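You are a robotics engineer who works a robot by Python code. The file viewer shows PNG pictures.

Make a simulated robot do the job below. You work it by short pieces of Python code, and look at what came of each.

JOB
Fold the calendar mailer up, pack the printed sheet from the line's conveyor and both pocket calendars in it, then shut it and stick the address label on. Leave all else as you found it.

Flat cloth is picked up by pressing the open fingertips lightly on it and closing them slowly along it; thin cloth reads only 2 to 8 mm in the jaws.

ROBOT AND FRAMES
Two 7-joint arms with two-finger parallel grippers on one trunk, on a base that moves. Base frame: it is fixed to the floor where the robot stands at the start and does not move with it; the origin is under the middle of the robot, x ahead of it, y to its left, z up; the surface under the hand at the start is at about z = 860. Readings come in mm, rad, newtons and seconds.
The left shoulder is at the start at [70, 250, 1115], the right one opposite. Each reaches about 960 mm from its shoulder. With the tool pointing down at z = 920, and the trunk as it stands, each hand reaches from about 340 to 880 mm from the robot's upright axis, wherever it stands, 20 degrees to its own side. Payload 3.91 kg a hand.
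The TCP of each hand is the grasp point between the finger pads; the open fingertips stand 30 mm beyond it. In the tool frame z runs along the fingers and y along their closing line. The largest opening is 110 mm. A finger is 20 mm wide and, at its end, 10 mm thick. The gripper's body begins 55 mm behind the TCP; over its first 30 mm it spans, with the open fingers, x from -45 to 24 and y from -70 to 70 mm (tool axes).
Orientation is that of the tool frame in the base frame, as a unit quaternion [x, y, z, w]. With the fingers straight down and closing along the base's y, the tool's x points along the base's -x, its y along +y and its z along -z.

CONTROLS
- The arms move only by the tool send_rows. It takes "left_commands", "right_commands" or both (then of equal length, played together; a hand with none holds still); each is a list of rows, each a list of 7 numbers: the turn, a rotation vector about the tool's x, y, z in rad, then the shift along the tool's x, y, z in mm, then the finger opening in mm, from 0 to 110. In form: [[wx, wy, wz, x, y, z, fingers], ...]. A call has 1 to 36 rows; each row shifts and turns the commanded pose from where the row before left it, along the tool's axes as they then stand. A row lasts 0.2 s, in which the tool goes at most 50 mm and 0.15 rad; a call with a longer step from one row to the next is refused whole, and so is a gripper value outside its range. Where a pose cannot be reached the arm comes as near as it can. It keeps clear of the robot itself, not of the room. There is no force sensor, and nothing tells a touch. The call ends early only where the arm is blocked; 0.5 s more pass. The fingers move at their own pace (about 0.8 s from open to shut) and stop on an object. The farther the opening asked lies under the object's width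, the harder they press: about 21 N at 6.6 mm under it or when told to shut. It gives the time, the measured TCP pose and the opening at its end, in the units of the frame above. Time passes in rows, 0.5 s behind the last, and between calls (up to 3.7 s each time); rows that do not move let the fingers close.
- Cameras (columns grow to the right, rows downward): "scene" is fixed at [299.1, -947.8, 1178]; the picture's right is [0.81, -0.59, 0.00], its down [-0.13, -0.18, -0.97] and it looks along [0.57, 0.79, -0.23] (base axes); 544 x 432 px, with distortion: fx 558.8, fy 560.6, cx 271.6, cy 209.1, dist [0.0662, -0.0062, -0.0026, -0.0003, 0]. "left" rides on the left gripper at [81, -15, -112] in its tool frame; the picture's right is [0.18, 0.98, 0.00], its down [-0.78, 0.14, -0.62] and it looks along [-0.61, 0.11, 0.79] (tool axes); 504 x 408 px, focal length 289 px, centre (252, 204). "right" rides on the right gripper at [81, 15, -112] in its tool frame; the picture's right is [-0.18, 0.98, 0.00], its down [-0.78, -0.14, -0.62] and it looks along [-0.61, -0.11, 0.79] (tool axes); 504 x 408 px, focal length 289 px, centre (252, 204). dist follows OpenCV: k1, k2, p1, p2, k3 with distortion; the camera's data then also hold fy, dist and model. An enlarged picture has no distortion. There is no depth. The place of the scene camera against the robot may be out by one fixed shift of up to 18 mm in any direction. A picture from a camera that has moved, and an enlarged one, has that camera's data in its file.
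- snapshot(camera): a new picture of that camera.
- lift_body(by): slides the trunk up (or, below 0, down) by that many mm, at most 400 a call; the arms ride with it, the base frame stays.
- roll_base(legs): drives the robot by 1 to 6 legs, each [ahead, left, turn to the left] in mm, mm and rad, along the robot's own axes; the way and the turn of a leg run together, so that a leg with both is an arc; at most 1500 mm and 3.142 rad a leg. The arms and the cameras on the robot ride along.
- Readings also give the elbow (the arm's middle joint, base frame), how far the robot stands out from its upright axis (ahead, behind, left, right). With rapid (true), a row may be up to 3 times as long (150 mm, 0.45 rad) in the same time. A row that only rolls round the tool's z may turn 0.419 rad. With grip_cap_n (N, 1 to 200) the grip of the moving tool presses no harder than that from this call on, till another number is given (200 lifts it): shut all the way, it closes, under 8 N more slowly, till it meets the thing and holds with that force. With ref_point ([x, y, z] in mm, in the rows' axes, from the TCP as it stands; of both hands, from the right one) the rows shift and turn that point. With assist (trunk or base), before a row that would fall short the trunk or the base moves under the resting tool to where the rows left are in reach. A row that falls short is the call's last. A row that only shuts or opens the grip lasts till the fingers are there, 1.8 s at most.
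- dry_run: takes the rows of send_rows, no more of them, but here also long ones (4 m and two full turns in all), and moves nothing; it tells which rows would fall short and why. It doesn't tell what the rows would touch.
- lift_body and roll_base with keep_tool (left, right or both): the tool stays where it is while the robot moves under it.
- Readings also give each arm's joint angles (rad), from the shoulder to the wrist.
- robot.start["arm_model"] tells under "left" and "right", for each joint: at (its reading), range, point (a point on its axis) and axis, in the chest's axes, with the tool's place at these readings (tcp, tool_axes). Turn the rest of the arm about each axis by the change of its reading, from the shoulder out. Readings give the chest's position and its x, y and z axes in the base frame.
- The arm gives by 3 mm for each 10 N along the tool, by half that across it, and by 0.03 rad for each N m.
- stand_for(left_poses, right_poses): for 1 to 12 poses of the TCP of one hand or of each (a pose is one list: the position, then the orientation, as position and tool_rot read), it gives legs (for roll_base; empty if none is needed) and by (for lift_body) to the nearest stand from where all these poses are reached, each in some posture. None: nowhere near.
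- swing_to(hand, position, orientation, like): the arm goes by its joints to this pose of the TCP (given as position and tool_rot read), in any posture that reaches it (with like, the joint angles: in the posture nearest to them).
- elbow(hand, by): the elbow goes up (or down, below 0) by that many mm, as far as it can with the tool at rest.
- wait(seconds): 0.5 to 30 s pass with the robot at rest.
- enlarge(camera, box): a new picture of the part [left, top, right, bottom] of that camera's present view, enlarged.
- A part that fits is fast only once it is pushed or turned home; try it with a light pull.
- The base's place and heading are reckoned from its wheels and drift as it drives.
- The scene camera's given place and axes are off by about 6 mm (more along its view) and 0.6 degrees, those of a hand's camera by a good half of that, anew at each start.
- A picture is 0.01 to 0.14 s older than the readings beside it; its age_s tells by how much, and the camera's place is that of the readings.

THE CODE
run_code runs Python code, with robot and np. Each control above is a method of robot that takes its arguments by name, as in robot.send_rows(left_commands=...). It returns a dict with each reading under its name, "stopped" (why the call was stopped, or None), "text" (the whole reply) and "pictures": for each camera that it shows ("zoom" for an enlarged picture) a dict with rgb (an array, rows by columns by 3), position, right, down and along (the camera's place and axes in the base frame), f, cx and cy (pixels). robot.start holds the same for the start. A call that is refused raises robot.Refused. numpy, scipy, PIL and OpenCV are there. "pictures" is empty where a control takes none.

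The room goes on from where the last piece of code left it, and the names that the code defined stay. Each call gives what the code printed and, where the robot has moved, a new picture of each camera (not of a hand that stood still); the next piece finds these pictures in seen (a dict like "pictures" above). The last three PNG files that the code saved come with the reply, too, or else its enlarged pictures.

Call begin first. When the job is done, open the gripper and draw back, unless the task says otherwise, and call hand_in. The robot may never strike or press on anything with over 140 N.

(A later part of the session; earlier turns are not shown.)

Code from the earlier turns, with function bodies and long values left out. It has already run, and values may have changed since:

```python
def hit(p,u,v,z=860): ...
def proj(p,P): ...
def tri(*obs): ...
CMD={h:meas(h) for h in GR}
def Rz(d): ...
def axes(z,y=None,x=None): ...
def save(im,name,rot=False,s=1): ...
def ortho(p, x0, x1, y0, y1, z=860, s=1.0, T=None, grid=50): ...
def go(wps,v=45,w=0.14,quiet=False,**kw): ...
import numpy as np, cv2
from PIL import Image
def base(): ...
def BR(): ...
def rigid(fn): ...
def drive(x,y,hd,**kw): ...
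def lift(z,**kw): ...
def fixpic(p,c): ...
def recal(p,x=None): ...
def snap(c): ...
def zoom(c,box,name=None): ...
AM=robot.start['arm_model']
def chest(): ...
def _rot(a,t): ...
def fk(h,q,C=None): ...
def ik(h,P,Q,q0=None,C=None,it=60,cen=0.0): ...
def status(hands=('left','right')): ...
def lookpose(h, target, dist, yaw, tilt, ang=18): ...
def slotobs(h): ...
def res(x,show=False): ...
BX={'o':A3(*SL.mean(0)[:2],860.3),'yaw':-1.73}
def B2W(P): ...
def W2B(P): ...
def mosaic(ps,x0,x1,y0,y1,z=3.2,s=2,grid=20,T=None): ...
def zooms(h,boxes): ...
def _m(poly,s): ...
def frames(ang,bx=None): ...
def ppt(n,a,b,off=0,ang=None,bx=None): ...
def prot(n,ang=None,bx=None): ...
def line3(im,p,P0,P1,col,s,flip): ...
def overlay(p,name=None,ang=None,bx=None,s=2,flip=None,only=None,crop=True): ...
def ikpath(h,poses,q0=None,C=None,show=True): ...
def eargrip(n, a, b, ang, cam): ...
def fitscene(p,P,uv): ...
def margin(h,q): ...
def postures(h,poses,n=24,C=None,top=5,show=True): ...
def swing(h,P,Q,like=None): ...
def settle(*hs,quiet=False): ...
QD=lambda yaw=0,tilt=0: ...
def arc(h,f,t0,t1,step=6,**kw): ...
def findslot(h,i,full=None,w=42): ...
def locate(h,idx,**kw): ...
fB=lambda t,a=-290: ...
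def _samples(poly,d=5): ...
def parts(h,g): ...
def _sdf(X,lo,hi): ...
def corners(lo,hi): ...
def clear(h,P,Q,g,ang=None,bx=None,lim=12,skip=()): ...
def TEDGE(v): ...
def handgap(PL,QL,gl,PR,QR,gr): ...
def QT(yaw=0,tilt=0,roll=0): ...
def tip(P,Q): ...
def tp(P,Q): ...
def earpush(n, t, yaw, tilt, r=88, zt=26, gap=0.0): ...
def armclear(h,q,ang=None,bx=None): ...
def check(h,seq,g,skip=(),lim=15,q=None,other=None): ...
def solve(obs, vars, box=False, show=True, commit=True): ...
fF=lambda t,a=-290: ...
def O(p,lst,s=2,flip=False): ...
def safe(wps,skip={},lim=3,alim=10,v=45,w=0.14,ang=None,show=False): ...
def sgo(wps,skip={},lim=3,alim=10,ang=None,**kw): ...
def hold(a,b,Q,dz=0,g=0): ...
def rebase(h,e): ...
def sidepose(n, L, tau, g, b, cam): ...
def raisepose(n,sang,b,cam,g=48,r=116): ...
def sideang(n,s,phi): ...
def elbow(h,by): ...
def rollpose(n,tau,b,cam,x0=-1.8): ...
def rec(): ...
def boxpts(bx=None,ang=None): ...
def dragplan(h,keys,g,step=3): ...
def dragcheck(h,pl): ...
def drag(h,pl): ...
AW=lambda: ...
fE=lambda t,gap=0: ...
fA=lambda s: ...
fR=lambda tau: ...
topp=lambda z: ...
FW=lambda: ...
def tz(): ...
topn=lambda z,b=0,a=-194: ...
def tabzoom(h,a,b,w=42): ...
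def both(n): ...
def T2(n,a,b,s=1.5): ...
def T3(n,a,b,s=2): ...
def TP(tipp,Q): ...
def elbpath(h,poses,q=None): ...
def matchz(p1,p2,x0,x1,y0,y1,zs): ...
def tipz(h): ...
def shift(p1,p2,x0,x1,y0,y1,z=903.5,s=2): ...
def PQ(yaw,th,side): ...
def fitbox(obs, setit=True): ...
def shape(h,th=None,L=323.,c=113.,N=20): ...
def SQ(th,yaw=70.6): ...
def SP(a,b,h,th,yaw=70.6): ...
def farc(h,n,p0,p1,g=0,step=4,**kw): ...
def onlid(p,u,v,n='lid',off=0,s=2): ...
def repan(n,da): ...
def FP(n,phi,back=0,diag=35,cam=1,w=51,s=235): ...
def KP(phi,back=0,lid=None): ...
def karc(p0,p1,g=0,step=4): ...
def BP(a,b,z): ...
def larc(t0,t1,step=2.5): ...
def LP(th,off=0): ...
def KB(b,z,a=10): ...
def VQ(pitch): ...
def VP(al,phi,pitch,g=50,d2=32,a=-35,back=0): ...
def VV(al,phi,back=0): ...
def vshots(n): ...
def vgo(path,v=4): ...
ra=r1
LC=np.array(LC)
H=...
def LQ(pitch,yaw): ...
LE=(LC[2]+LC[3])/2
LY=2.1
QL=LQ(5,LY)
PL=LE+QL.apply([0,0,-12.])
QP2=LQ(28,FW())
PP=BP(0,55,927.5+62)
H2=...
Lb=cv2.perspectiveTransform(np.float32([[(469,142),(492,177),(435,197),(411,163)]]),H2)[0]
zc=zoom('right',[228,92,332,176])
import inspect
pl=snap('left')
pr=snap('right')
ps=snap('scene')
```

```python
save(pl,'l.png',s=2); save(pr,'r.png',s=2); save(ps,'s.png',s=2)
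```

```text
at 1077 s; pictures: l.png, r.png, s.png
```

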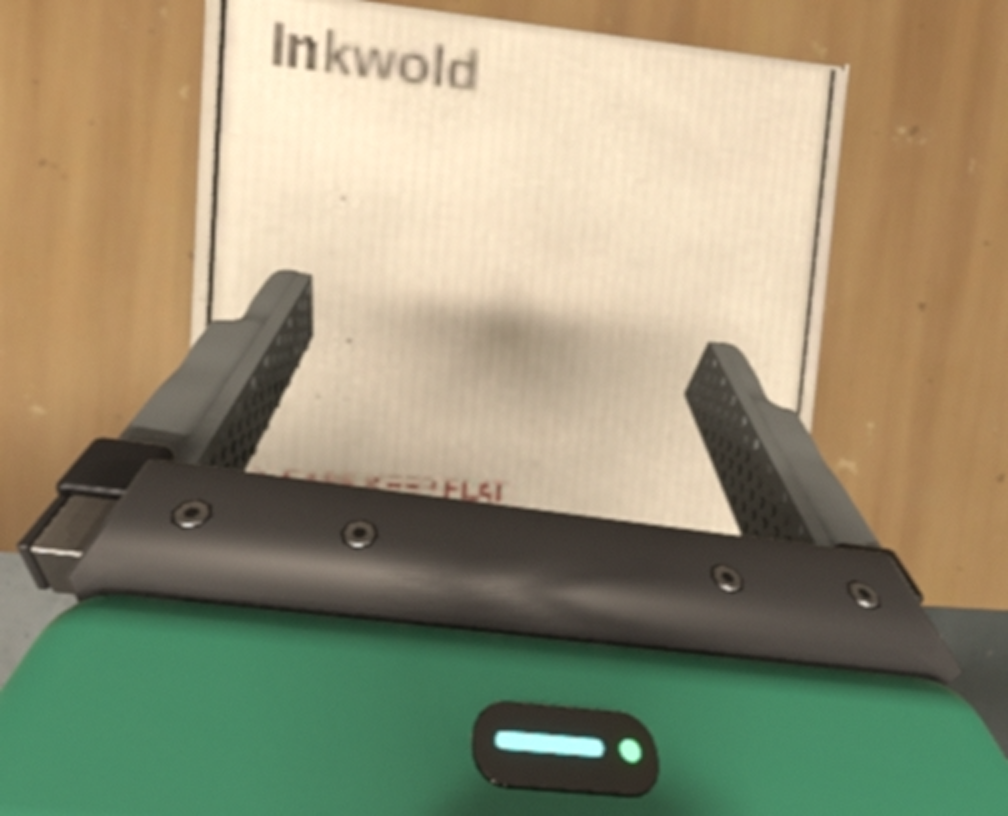

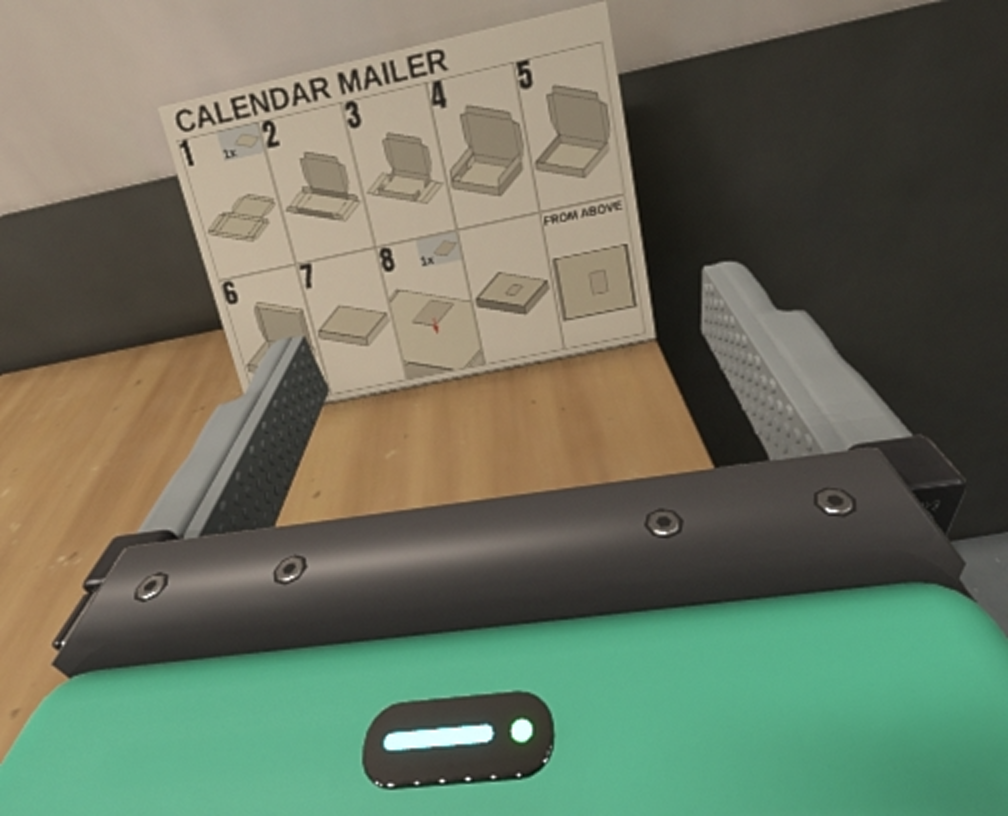

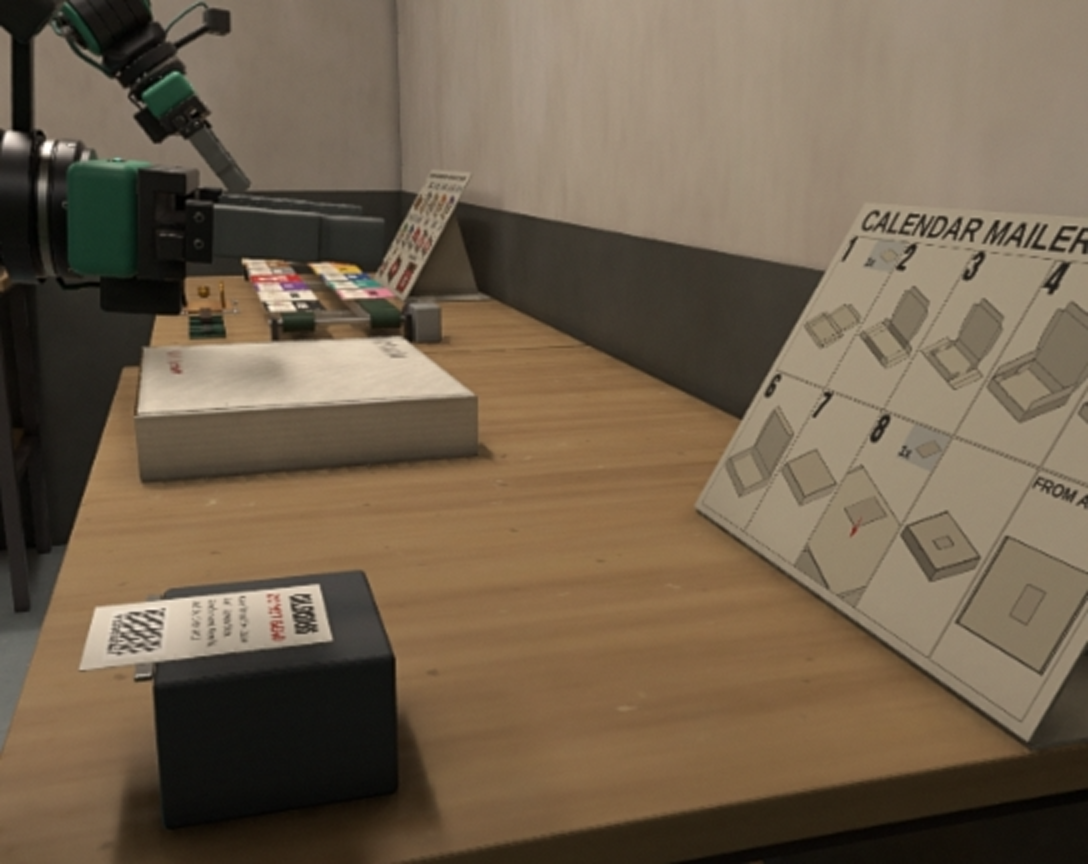

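```python
print(CMD['left'][0],CMD['right'][0], base(), chest()[0] if isinstance(chest(),tuple) else chest())
print('left park'); 
elbpath('left',[((640,660,1149),QT(0,35)),((640,760,1149),QT(-10,35)),((650,820,1149),QT(-20,35))])
print('right view')
elbpath('right',[((690,-50,1160),QT(0,65)),((690,100,1180),QT(0,45)),((680,300,1190),QT(0,35)),((670,450,1190),QT(0,30)),((660,520,1190),QT(0,30))])
print(AM['right']['range'])
```

```text
[ 640.  560. 1150.] [ 700. -190. 1130.] [ 29.491 325.092   0.004] [  34.077  328.57  1396.9  ]
left park
[ 640  660 1149] [ 1.55  1.12 -1.81  2.01 -2.24  1.01  1.12] e 0.2 0.028 elb [ 292.  930. 1390.] wr [ 531.  660. 1305.]
[ 640  760 1149] [ 1.59  1.31 -1.85  1.88 -1.97  0.78  0.58] e 0.0 0.006 elb [ 222.  960. 1395.] wr [ 533.  779. 1305.]
[ 650  820 1149] [ 1.61  1.36 -1.85  1.71 -1.61  0.71  0.02] e 0.0 0.001 elb [ 205.  965. 1396.] wr [ 548.  857. 1305.]
right view
[ 690  -50 1160] [ 1.4   1.19 -1.8   1.95  0.08 -0.74 -1.55] e 0.0 0.005 elb [ 261. -286. 1365.] wr [ 518.  -50. 1240.]
[ 690  100 1180] [ 1.59  0.86 -1.82  1.95  0.7  -1.08 -1.75] e 0.0 0.0 elb [ 374. -212. 1397.] wr [ 556.  100. 1314.]
[ 680  300 1190] [ 1.59  0.39 -1.74  1.75  0.95 -1.33 -1.65] e 0.1 0.007 elb [ 477.  -54. 1403.] wr [ 571.  300. 1346.]
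[ 670  450 1190] [ 1.57  0.02 -1.69  1.44  1.06 -1.4  -1.65] e 0.0 0.0 elb [ 500.   90. 1396.] wr [ 575.  450. 1355.]
[ 660  520 1190] [ 1.56 -0.15 -1.68  1.27  1.07 -1.41 -1.64] e 0.1 0.004 elb [ 492.  159. 1393.] wr [ 565.  520. 1355.]
[[-1.15192, 2.96706], [-0.40143, 2.56563], [-2.56563, 2.56563], [0.03491, 2.51327], [-2.86234, 2.86234], [-2.00713, 2.00713], [-3.00197, 3.00197]]
at 1077 s; pictures: none, as the robot has not moved
```

```python
go([{'left':((640,660,1149),QT(0,35),110)},{'left':((640,760,1149),QT(-10,35),110)},{'left':((650,820,1149),QT(-20,35),110)}])
go([{'right':((690,-50,1160),QT(0,65),110)},{'right':((690,100,1180),QT(0,45),110)},{'right':((680,300,1190),QT(0,35),110)},{'right':((670,450,1190),QT(0,30),110)},{'right':((650,520,1200),QT(0,30),110)}])
pr=snap('right'); save(pr,'r.png',s=2); overlay(pr,'ro.png',flip=False)
```

```text
left pos [ 650.4  820.7 1146.4] err [ 0.4  0.7 -2.6] rerr [-0.3 -0.1 -0.2] gap 109.9 q [ 1.55  1.37 -1.8   1.72 -1.61  0.71  0.01] elb [ 201.  967. 1396.]
right pos [ 648.9  522.5 1197.5] err [-1.1  2.5 -2.5] rerr [-0.1 -0.   0.2] gap 109.9 q [ 1.55 -0.14 -1.65  1.33  1.04 -1.45 -1.62] elb [ 492.  155. 1394.]
at 1084 s; pictures: scene, right, left, r.png, ro.png
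```

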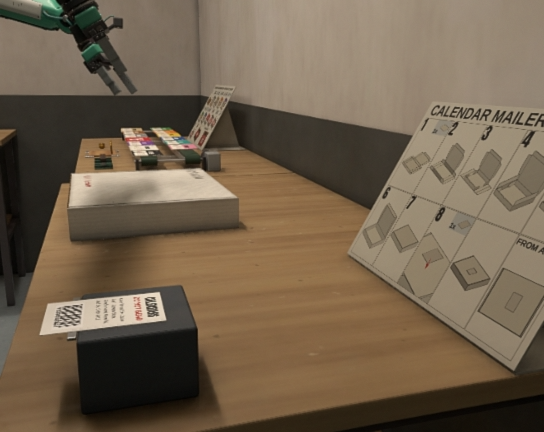

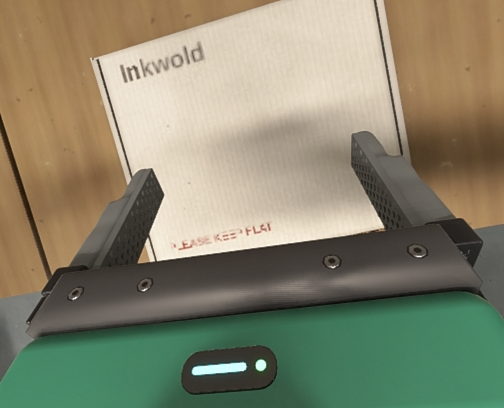

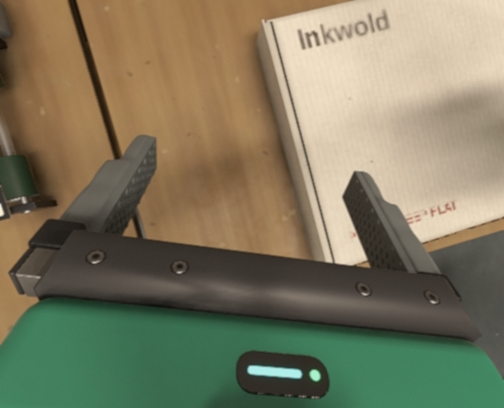

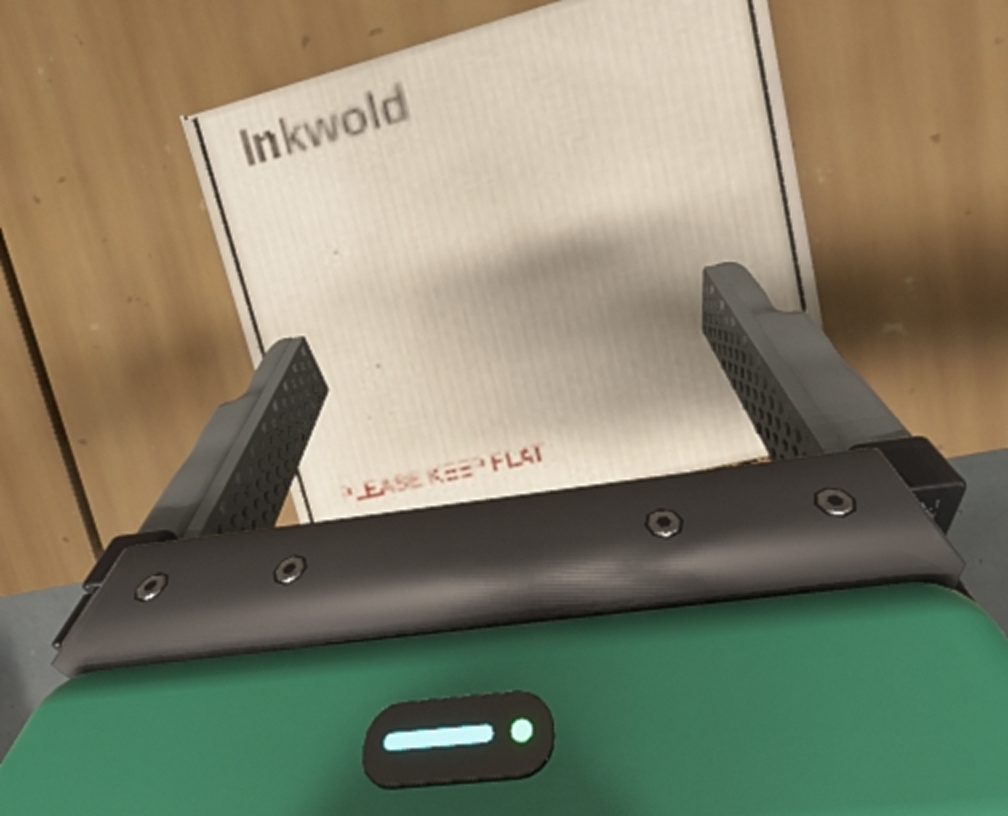

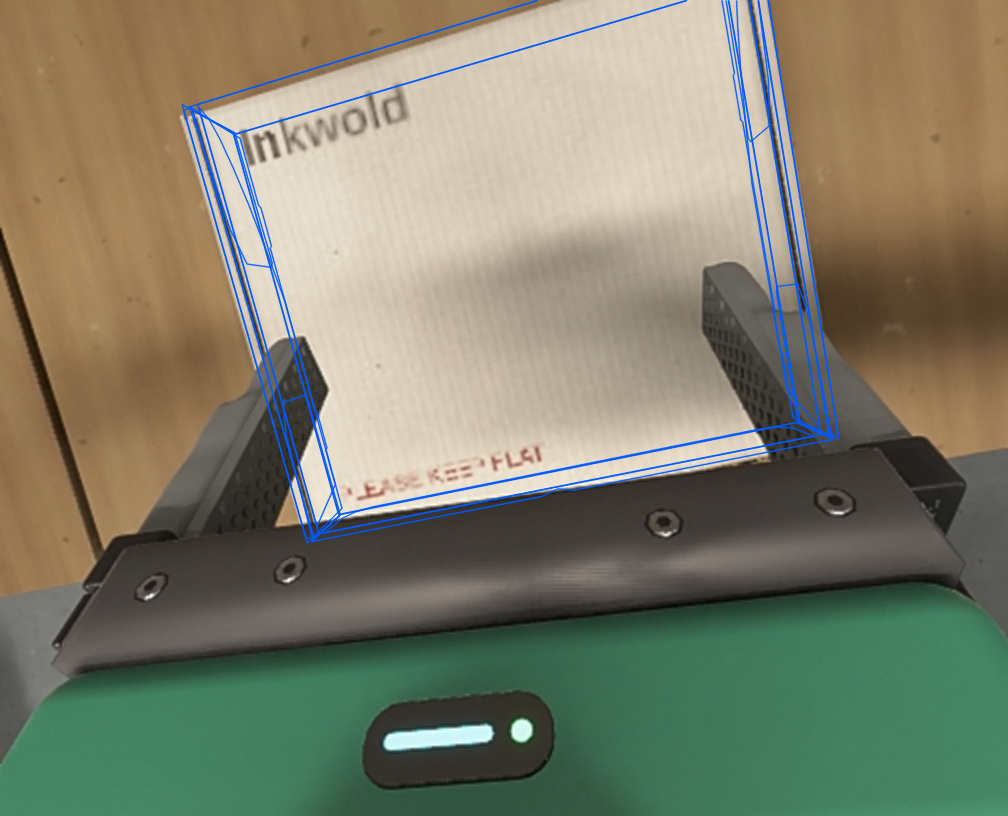

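```python
pA=pr
go([{'right':((560,500,1230),QT(0,30),110)}])
pB=snap('right')
go([{'right':((680,480,1230),QT(0,35),110)}])
pC=snap('right')
Tb=lambda P: np.array([BP(p[1],-p[0],0)[:2].tolist()+[p[2]] for p in P[:1]])  # unused
def TB(P):
    R=Rz(FW()); out=R.apply(np.c_[P[:,0],P[:,1],np.zeros(len(P))]); out[:,0]+=BX['o'][0]; out[:,1]+=BX['o'][1]; out[:,2]=P[:,2]; return out
for p,n in ((pA,'a.png'),(pB,'b.png'),(pC,'c.png')):
    save(ortho(p,-220,220,-250,250,z=927.4,s=2,T=TB),n)
```

```text
right pos [ 560.   501.8 1230. ] err [-0.   1.8 -0. ] rerr [-0.1 -0.   0.2] gap 109.9 q [ 1.6  -0.08 -1.63  1.65  1.07 -1.59 -1.41] elb [ 498.  127. 1419.]
right pos [ 678.1  480.4 1229.3] err [-1.9  0.4 -0.7] rerr [-0.4  0.2 -0. ] gap 109.9 q [ 1.61 -0.04 -1.65  1.41  1.   -1.44 -1.64] elb [ 497.  113. 1413.]
at 1086 s; pictures: scene, right, a.png, b.png, c.png
```

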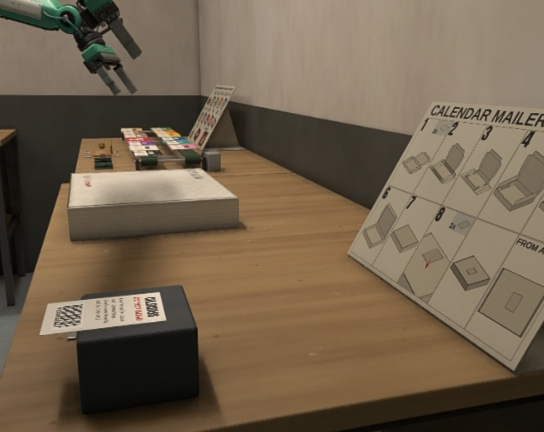

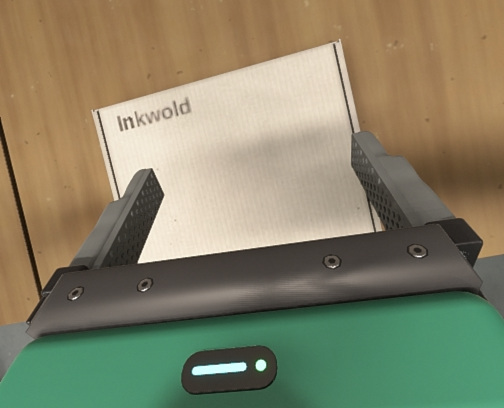

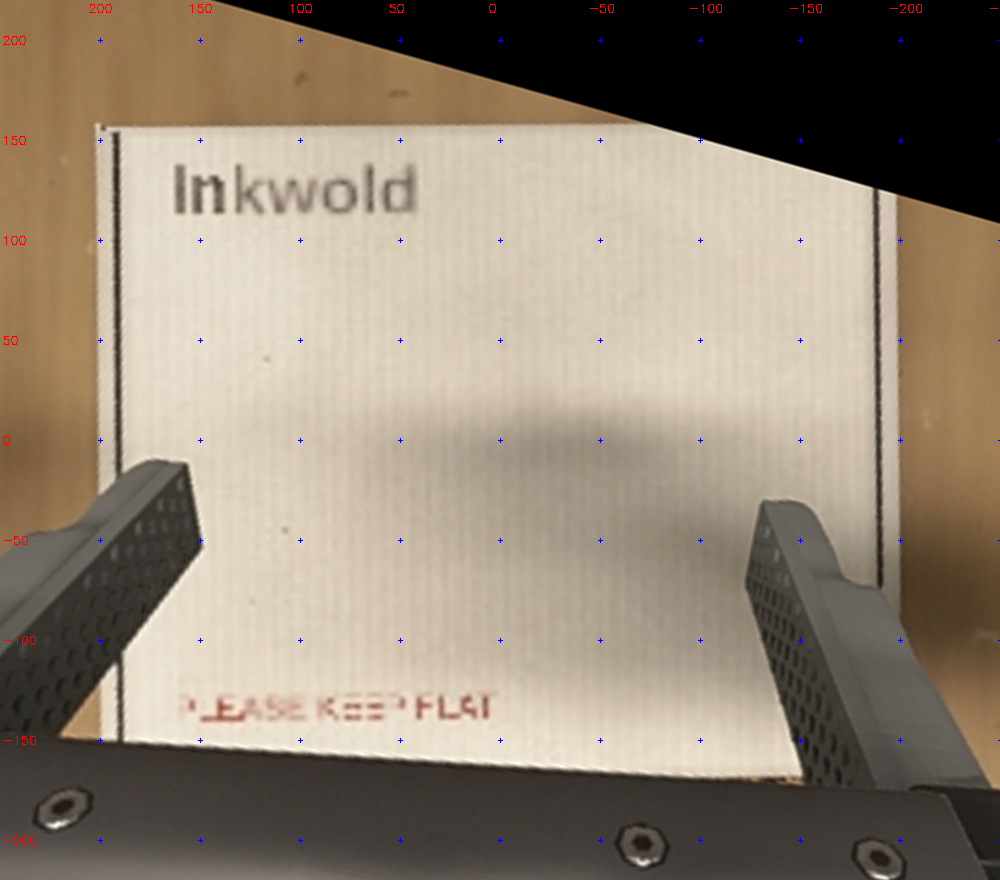

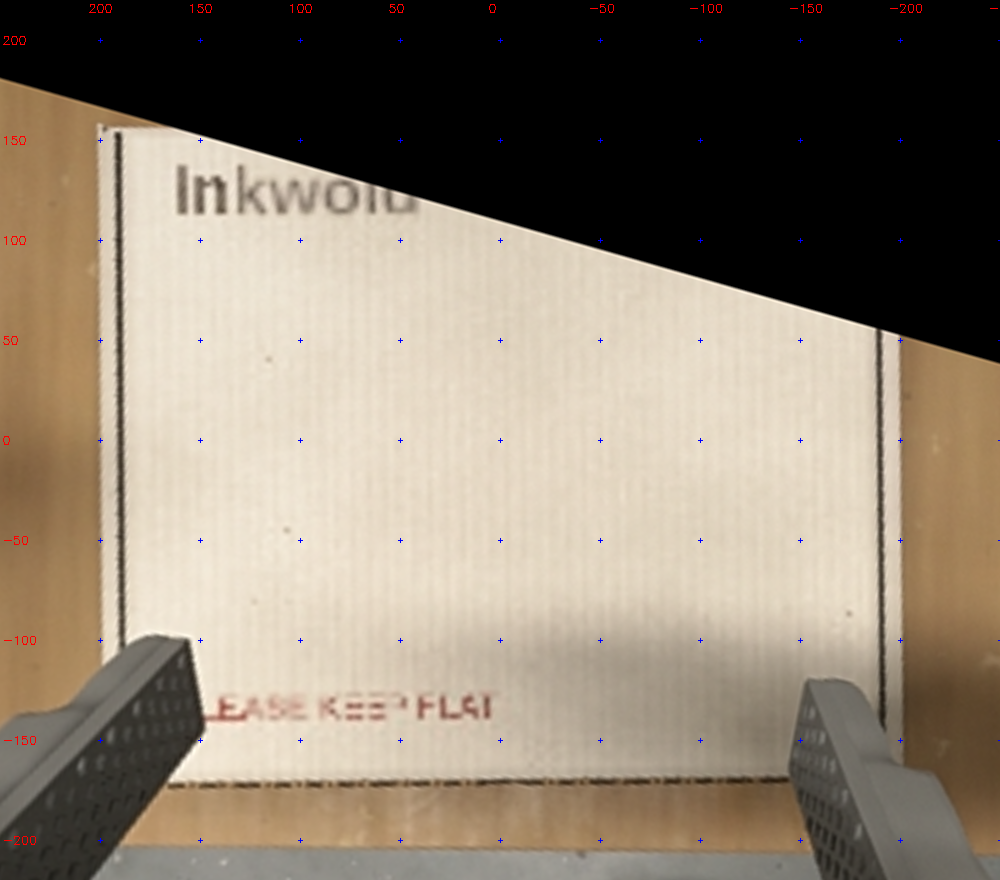

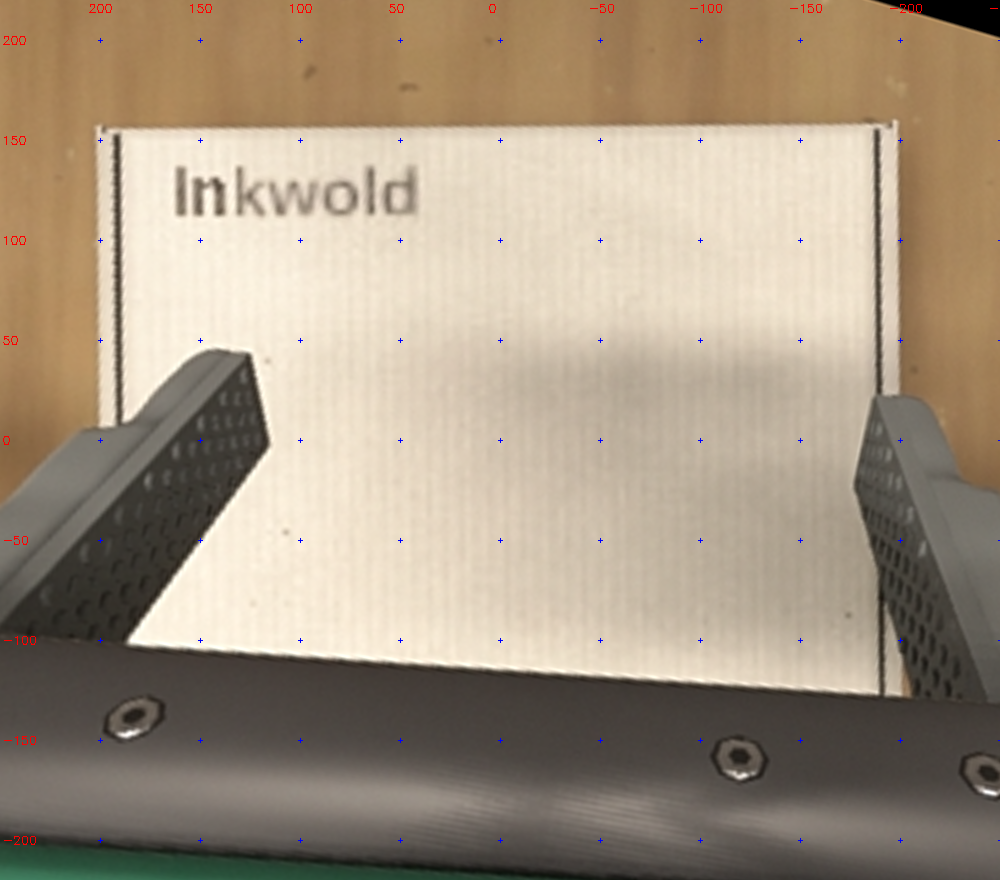

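```python
d=Rz(FW()).apply([-6.5,0.3,0]); BX['o']=BX['o']+d; BX['yaw']+=0.4; print(BX,FW())
QL=LQ(5,LY); print(PL, QL.as_matrix().round(2))
path=[((680,300,1190),QT(0,40)),((680,100,1170),QT(0,55)),((660,-80,1130),QT(0,75)),((620,-200,1100),QT(0,85)),((600,-211,1080),LQ(5,LY)),((510,-213,1020),LQ(5,LY)),((510,-213.4,940),LQ(5,LY)),(PL,QL)]
q=elbpath('right',path)
print(check([{'right':(P,Q,110)} for P,Q in path]) if False else '')
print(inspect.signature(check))
```

```text
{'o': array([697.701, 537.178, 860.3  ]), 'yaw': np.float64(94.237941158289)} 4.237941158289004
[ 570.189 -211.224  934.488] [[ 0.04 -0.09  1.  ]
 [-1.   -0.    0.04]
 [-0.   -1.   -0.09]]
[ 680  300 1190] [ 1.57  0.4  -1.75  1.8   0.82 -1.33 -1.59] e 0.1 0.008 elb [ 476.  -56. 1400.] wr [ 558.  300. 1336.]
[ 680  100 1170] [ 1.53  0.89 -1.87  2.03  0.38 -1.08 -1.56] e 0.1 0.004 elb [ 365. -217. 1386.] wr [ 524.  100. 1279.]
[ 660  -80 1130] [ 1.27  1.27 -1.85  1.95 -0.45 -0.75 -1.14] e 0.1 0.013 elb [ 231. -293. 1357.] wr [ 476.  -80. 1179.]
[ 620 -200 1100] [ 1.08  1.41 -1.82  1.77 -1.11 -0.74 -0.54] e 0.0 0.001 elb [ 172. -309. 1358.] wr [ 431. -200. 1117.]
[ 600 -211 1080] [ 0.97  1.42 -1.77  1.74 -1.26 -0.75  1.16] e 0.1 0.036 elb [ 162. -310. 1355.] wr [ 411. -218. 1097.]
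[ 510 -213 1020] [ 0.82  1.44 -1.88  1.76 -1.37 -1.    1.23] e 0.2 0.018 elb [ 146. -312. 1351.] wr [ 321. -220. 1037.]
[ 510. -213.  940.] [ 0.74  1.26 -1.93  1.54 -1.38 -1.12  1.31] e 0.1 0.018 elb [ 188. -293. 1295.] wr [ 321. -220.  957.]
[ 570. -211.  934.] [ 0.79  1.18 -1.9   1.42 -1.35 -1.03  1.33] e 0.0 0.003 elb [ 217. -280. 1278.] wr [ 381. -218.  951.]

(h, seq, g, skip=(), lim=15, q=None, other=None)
at 1086 s; pictures: none, as the robot has not moved
```

```python
zt=QL.apply([0,0,1.])
P0=PL-60*zt
go([{'right':(P,Q,110)} for P,Q in path[:4]]+[{'right':(path[4][0],path[4][1],30)},{'right':(path[5][0],path[5][1],30)},{'right':(P0,QL,30),'v':25}])
pr=snap('right'); save(pr,'r.png',s=2)
z1=zoom('scene',[0,255,160,383]); save(z1,'z.png',s=2)
```

```text
right pos [ 511.2 -214.   940.1] err [ 0.8 -0.5  0.4] rerr [-0.2 -0.1  0.1] gap 29.6 q [ 0.74  1.27 -1.92  1.56 -1.38 -1.12  1.29] elb [ 183. -298. 1292.]
at 1095 s; pictures: scene, right, r.png, z.png
```

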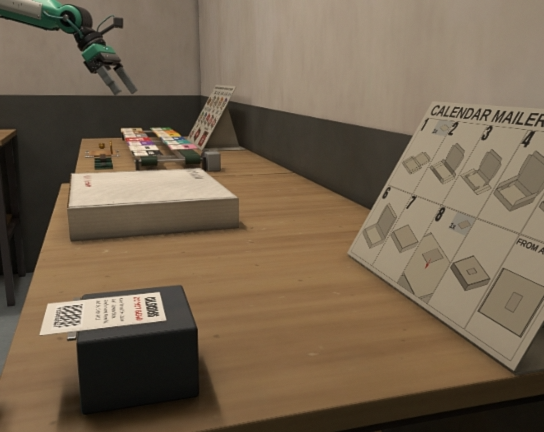

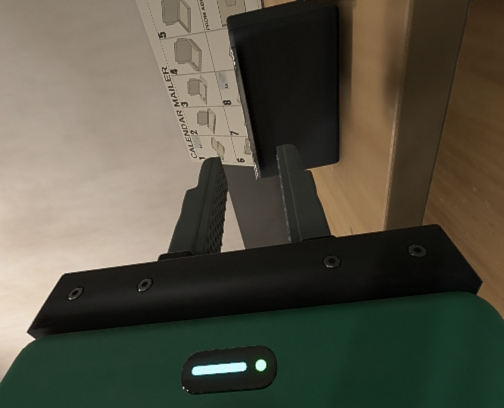

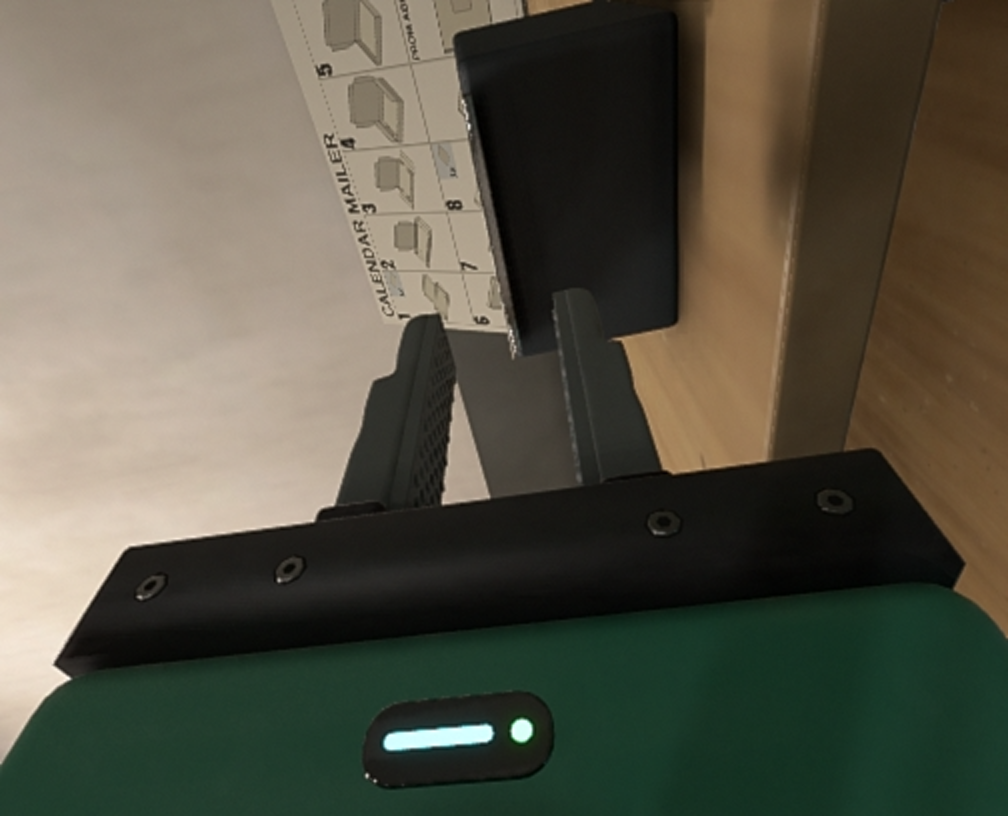

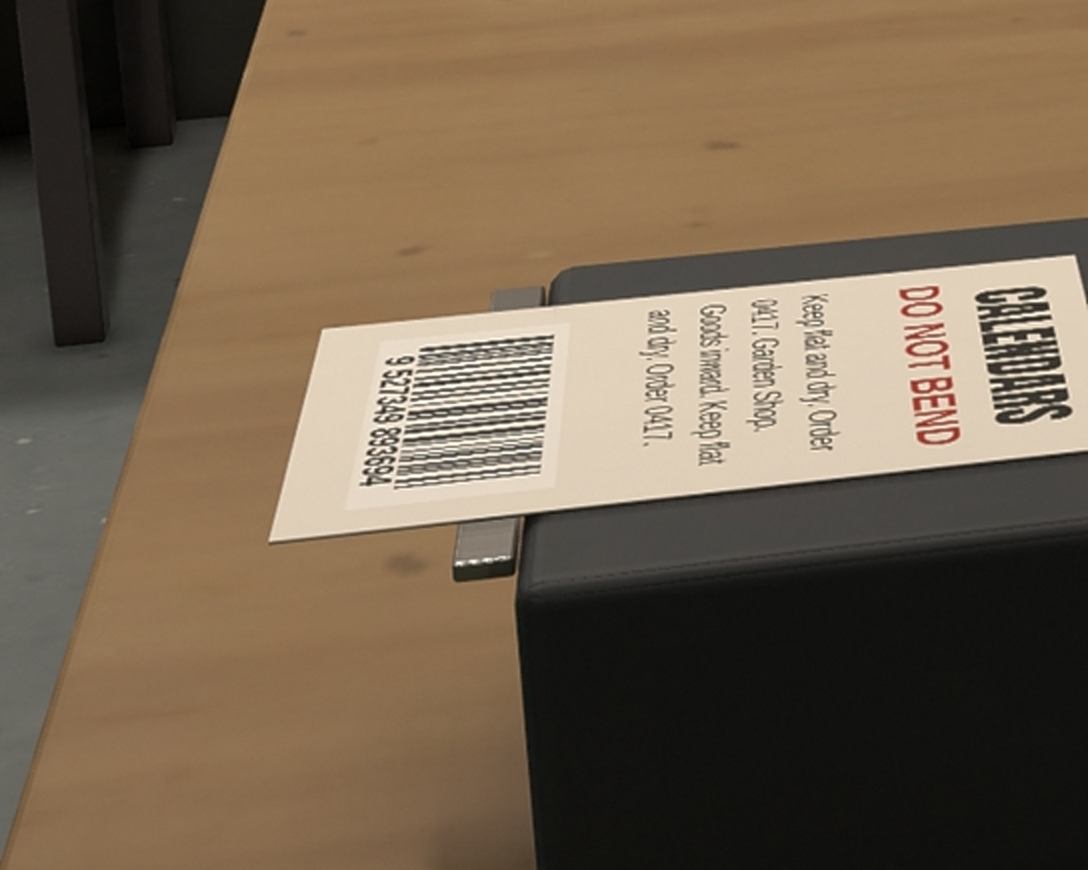

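```python
def mark(p,pts,name,s=2,col=(255,0,0)):
    im=cv2.resize(np.ascontiguousarray(p['rgb']),None,fx=s,fy=s,interpolation=cv2.INTER_CUBIC)
    for P in pts:
        u,v=np.array(proj(p,np.array(P,float))).ravel()[:2]
        cv2.circle(im,(int(round(u*s)),int(round(v*s))),5,col,1)
    Image.fromarray(im).save(name)
print(LC, pr['position'])
LC3=[(c[0],c[1],933.5) for c in LC]
za=zoom('right',[170,20,370,200]); mark(za,LC3,'a.png')
go([{'right':(P0+[10,0,45],QL,30),'v':25}])
zb=zoom('right',[190,0,420,210]); mark(zb,LC3,'b.png')
```

```text
[[ 696.635 -167.619  933.244]
 [ 699.449 -245.485  933.595]
 [ 583.858 -249.752  933.45 ]
 [ 580.413 -171.82   933.433]] [ 396.211 -300.7    933.102]
right pos [ 520.2 -212.2  984.6] err [-0.2  1.3 -0.1] rerr [-0.3 -0.2  0.1] gap 29.6 q [ 0.81  1.36 -1.91  1.66 -1.36 -1.04  1.24] elb [ 171. -309. 1327.]
at 1096 s; pictures: scene, right, a.png, b.png
```

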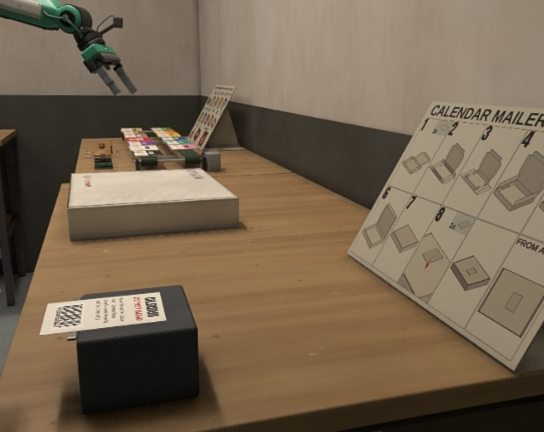

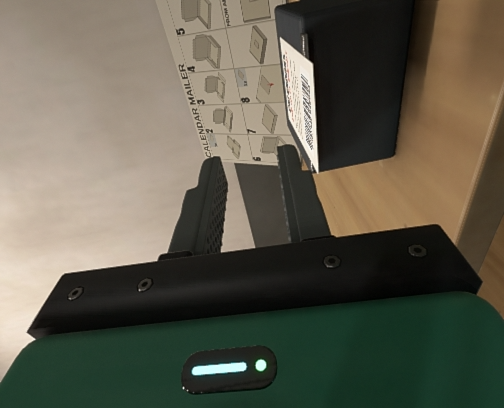

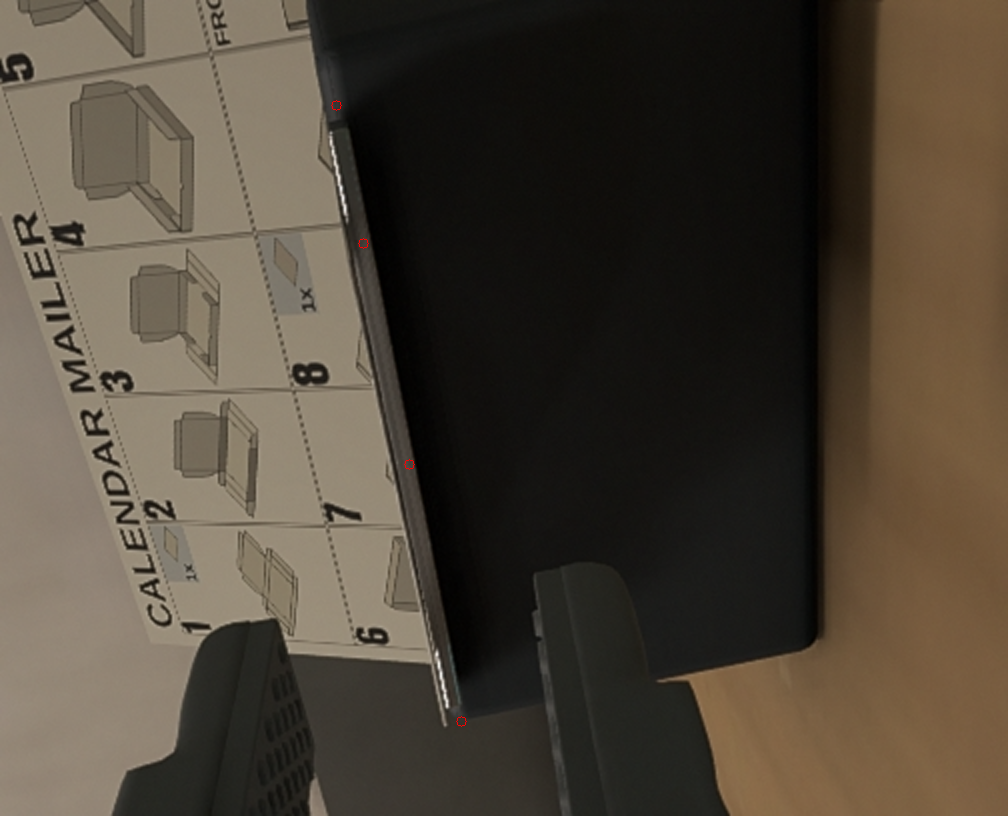

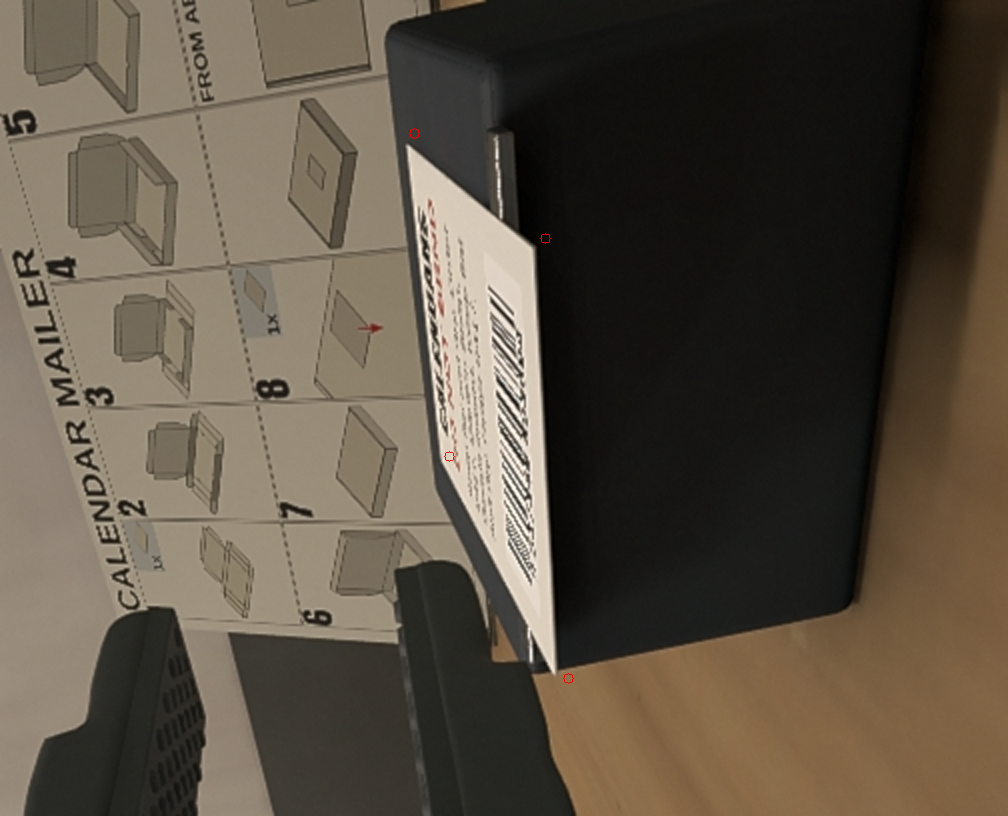

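```python
P1=PL+[0,0,1.2]
go([{'right':(P0+[0,0,1.2],QL,30),'v':25},{'right':(P1-12*zt,QL,30),'v':15},{'right':(P1-2*zt,QL,30),'v':5}])
print(tipz('right'))
za=zoom('right',[170,60,330,240]); mark(za,LC3,'a.png')
z1=zoom('scene',[0,275,120,371]); save(z1,'z.png',s=2)
```

```text
right pos [ 569.  -210.9  935.6] err [ 0.8  0.4 -0.3] rerr [-0.3 -0.1  0.2] gap 29.6 q [ 0.81  1.19 -1.92  1.45 -1.35 -1.04  1.31] elb [ 214. -286. 1277.]
[ 598.913 -209.719  933.016]
at 1098 s; pictures: scene, right, a.png, z.png
```

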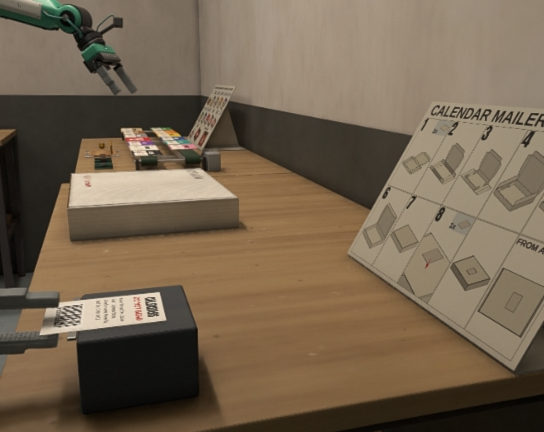

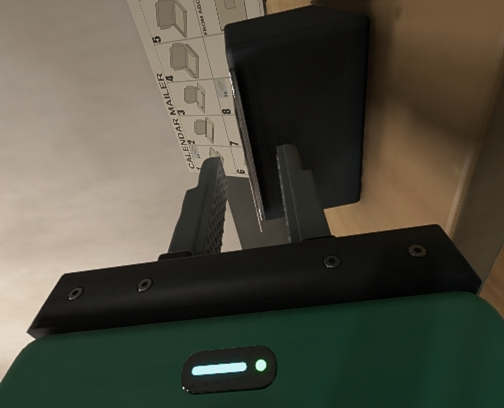

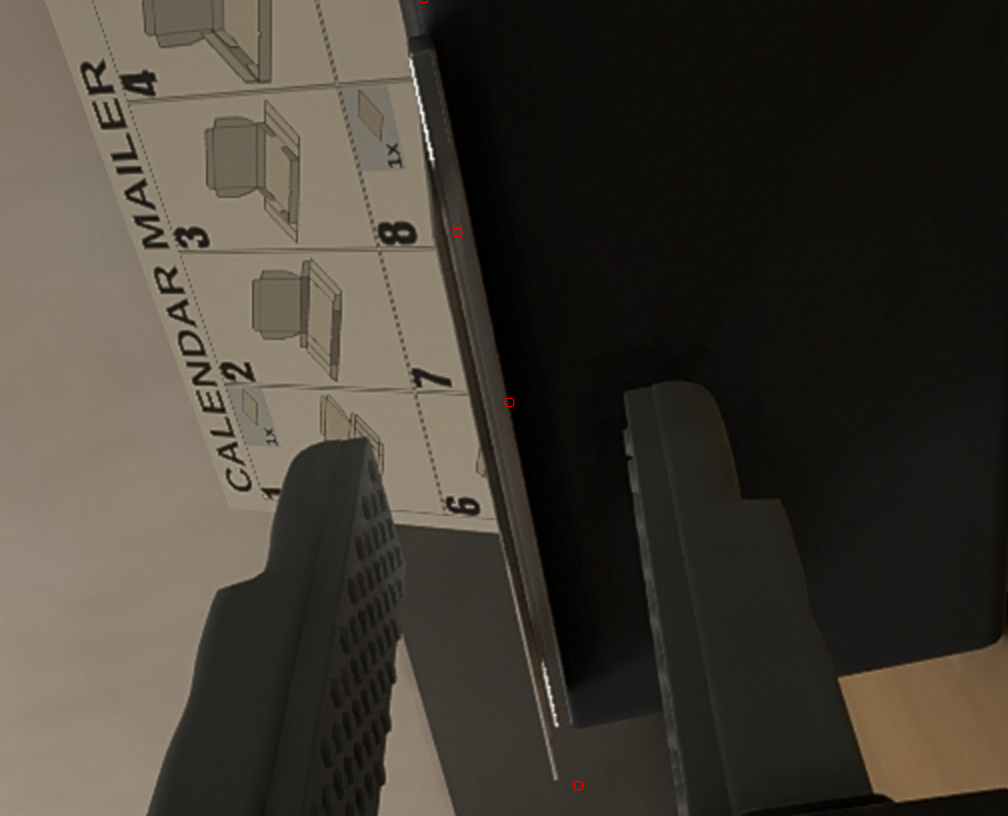

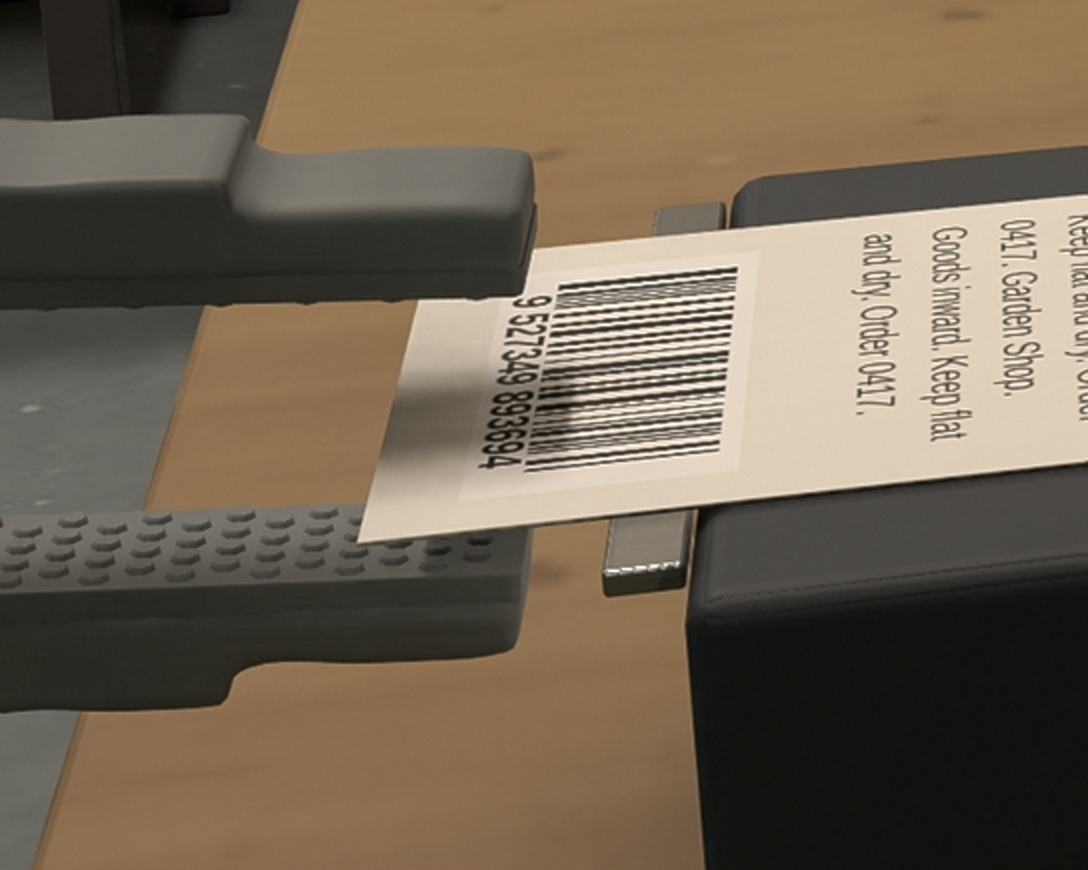

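```python
QL2=LQ(1.5,LY); tipL=np.array([599.5,-210.2,935.6])
P2=TP(tipL,QL2); print(P2)
go([{'right':(P2,QL2,30),'v':4},{'right':(P2,QL2,10),'n':3}])
print(tipz('right'))
za=zoom('right',[170,60,330,240]); save(za,'a.png',s=2)
```

```text
[ 569.53  -211.299  936.385]
right pos [ 569.5 -211.5  938. ] err [-0.1 -0.2  1.6] rerr [-0.2 -0.1  0.2] gap 9.7 q [ 0.79  1.17 -1.91  1.41 -1.37 -1.11  1.33] elb [ 215. -280. 1273.]
[ 599.443 -210.29   937.289]
at 1099 s; pictures: scene, right, a.png
```

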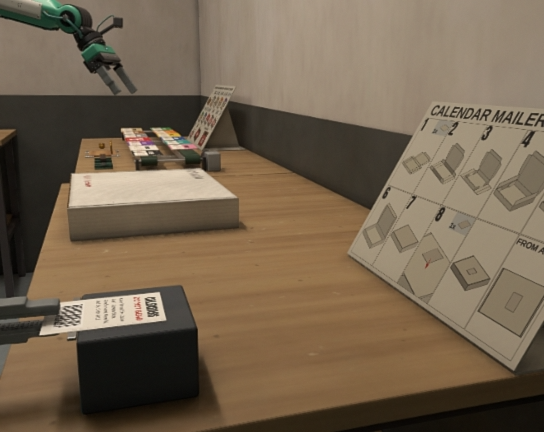

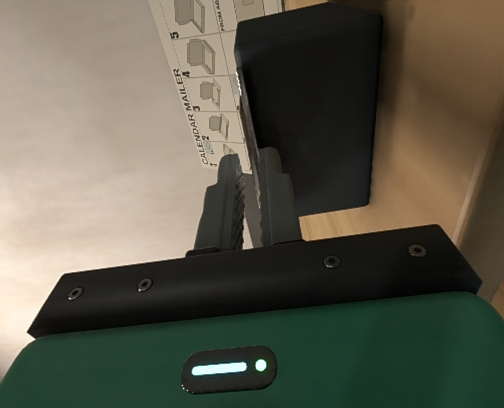

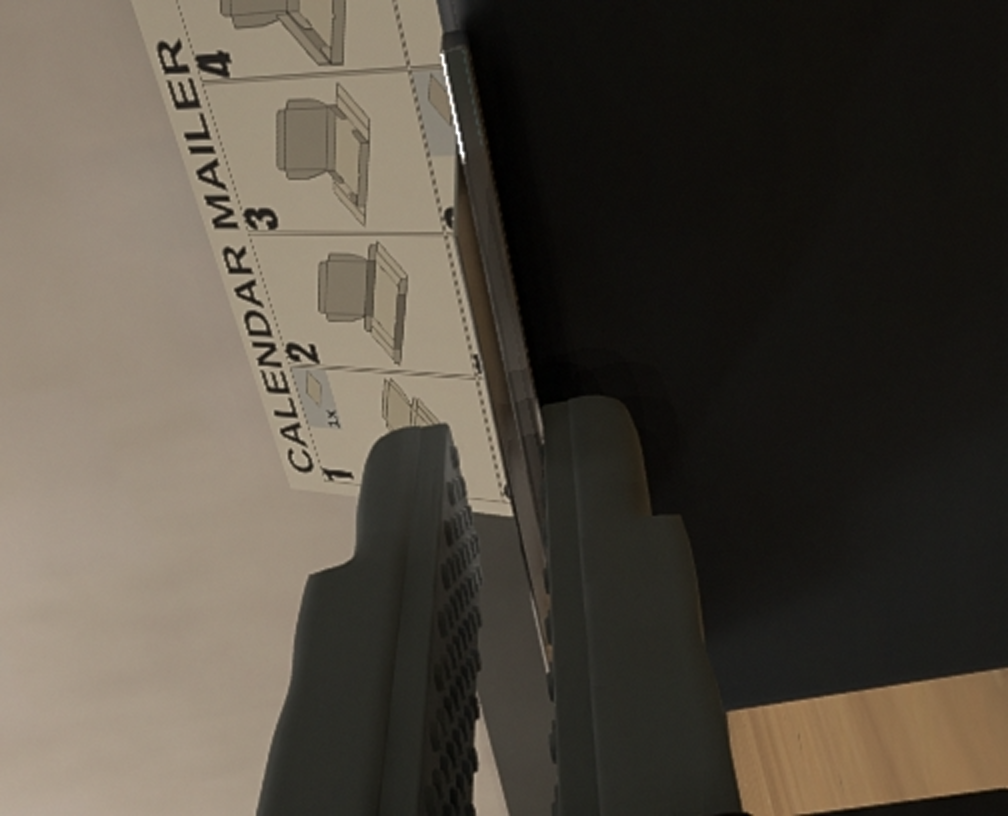

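```python
zref=zoom('scene',[20,265,220,425])
go([{'right':(P2,QL2,0),'n':5}],grip_cap_n=200)
za=zoom('right',[170,60,330,240]); save(za,'a.png',s=2)
z1=zoom('scene',[20,265,220,425]); save(z1,'z.png',s=2)
```

```text
right pos [ 569.5 -211.3  938.2] err [-0.   0.   1.8] rerr [-0.3 -0.2  0.1] gap 0.0 q [ 0.79  1.17 -1.91  1.42 -1.37 -1.11  1.33] elb [ 215. -280. 1273.]
at 1100 s; pictures: scene, right, a.png, z.png
```

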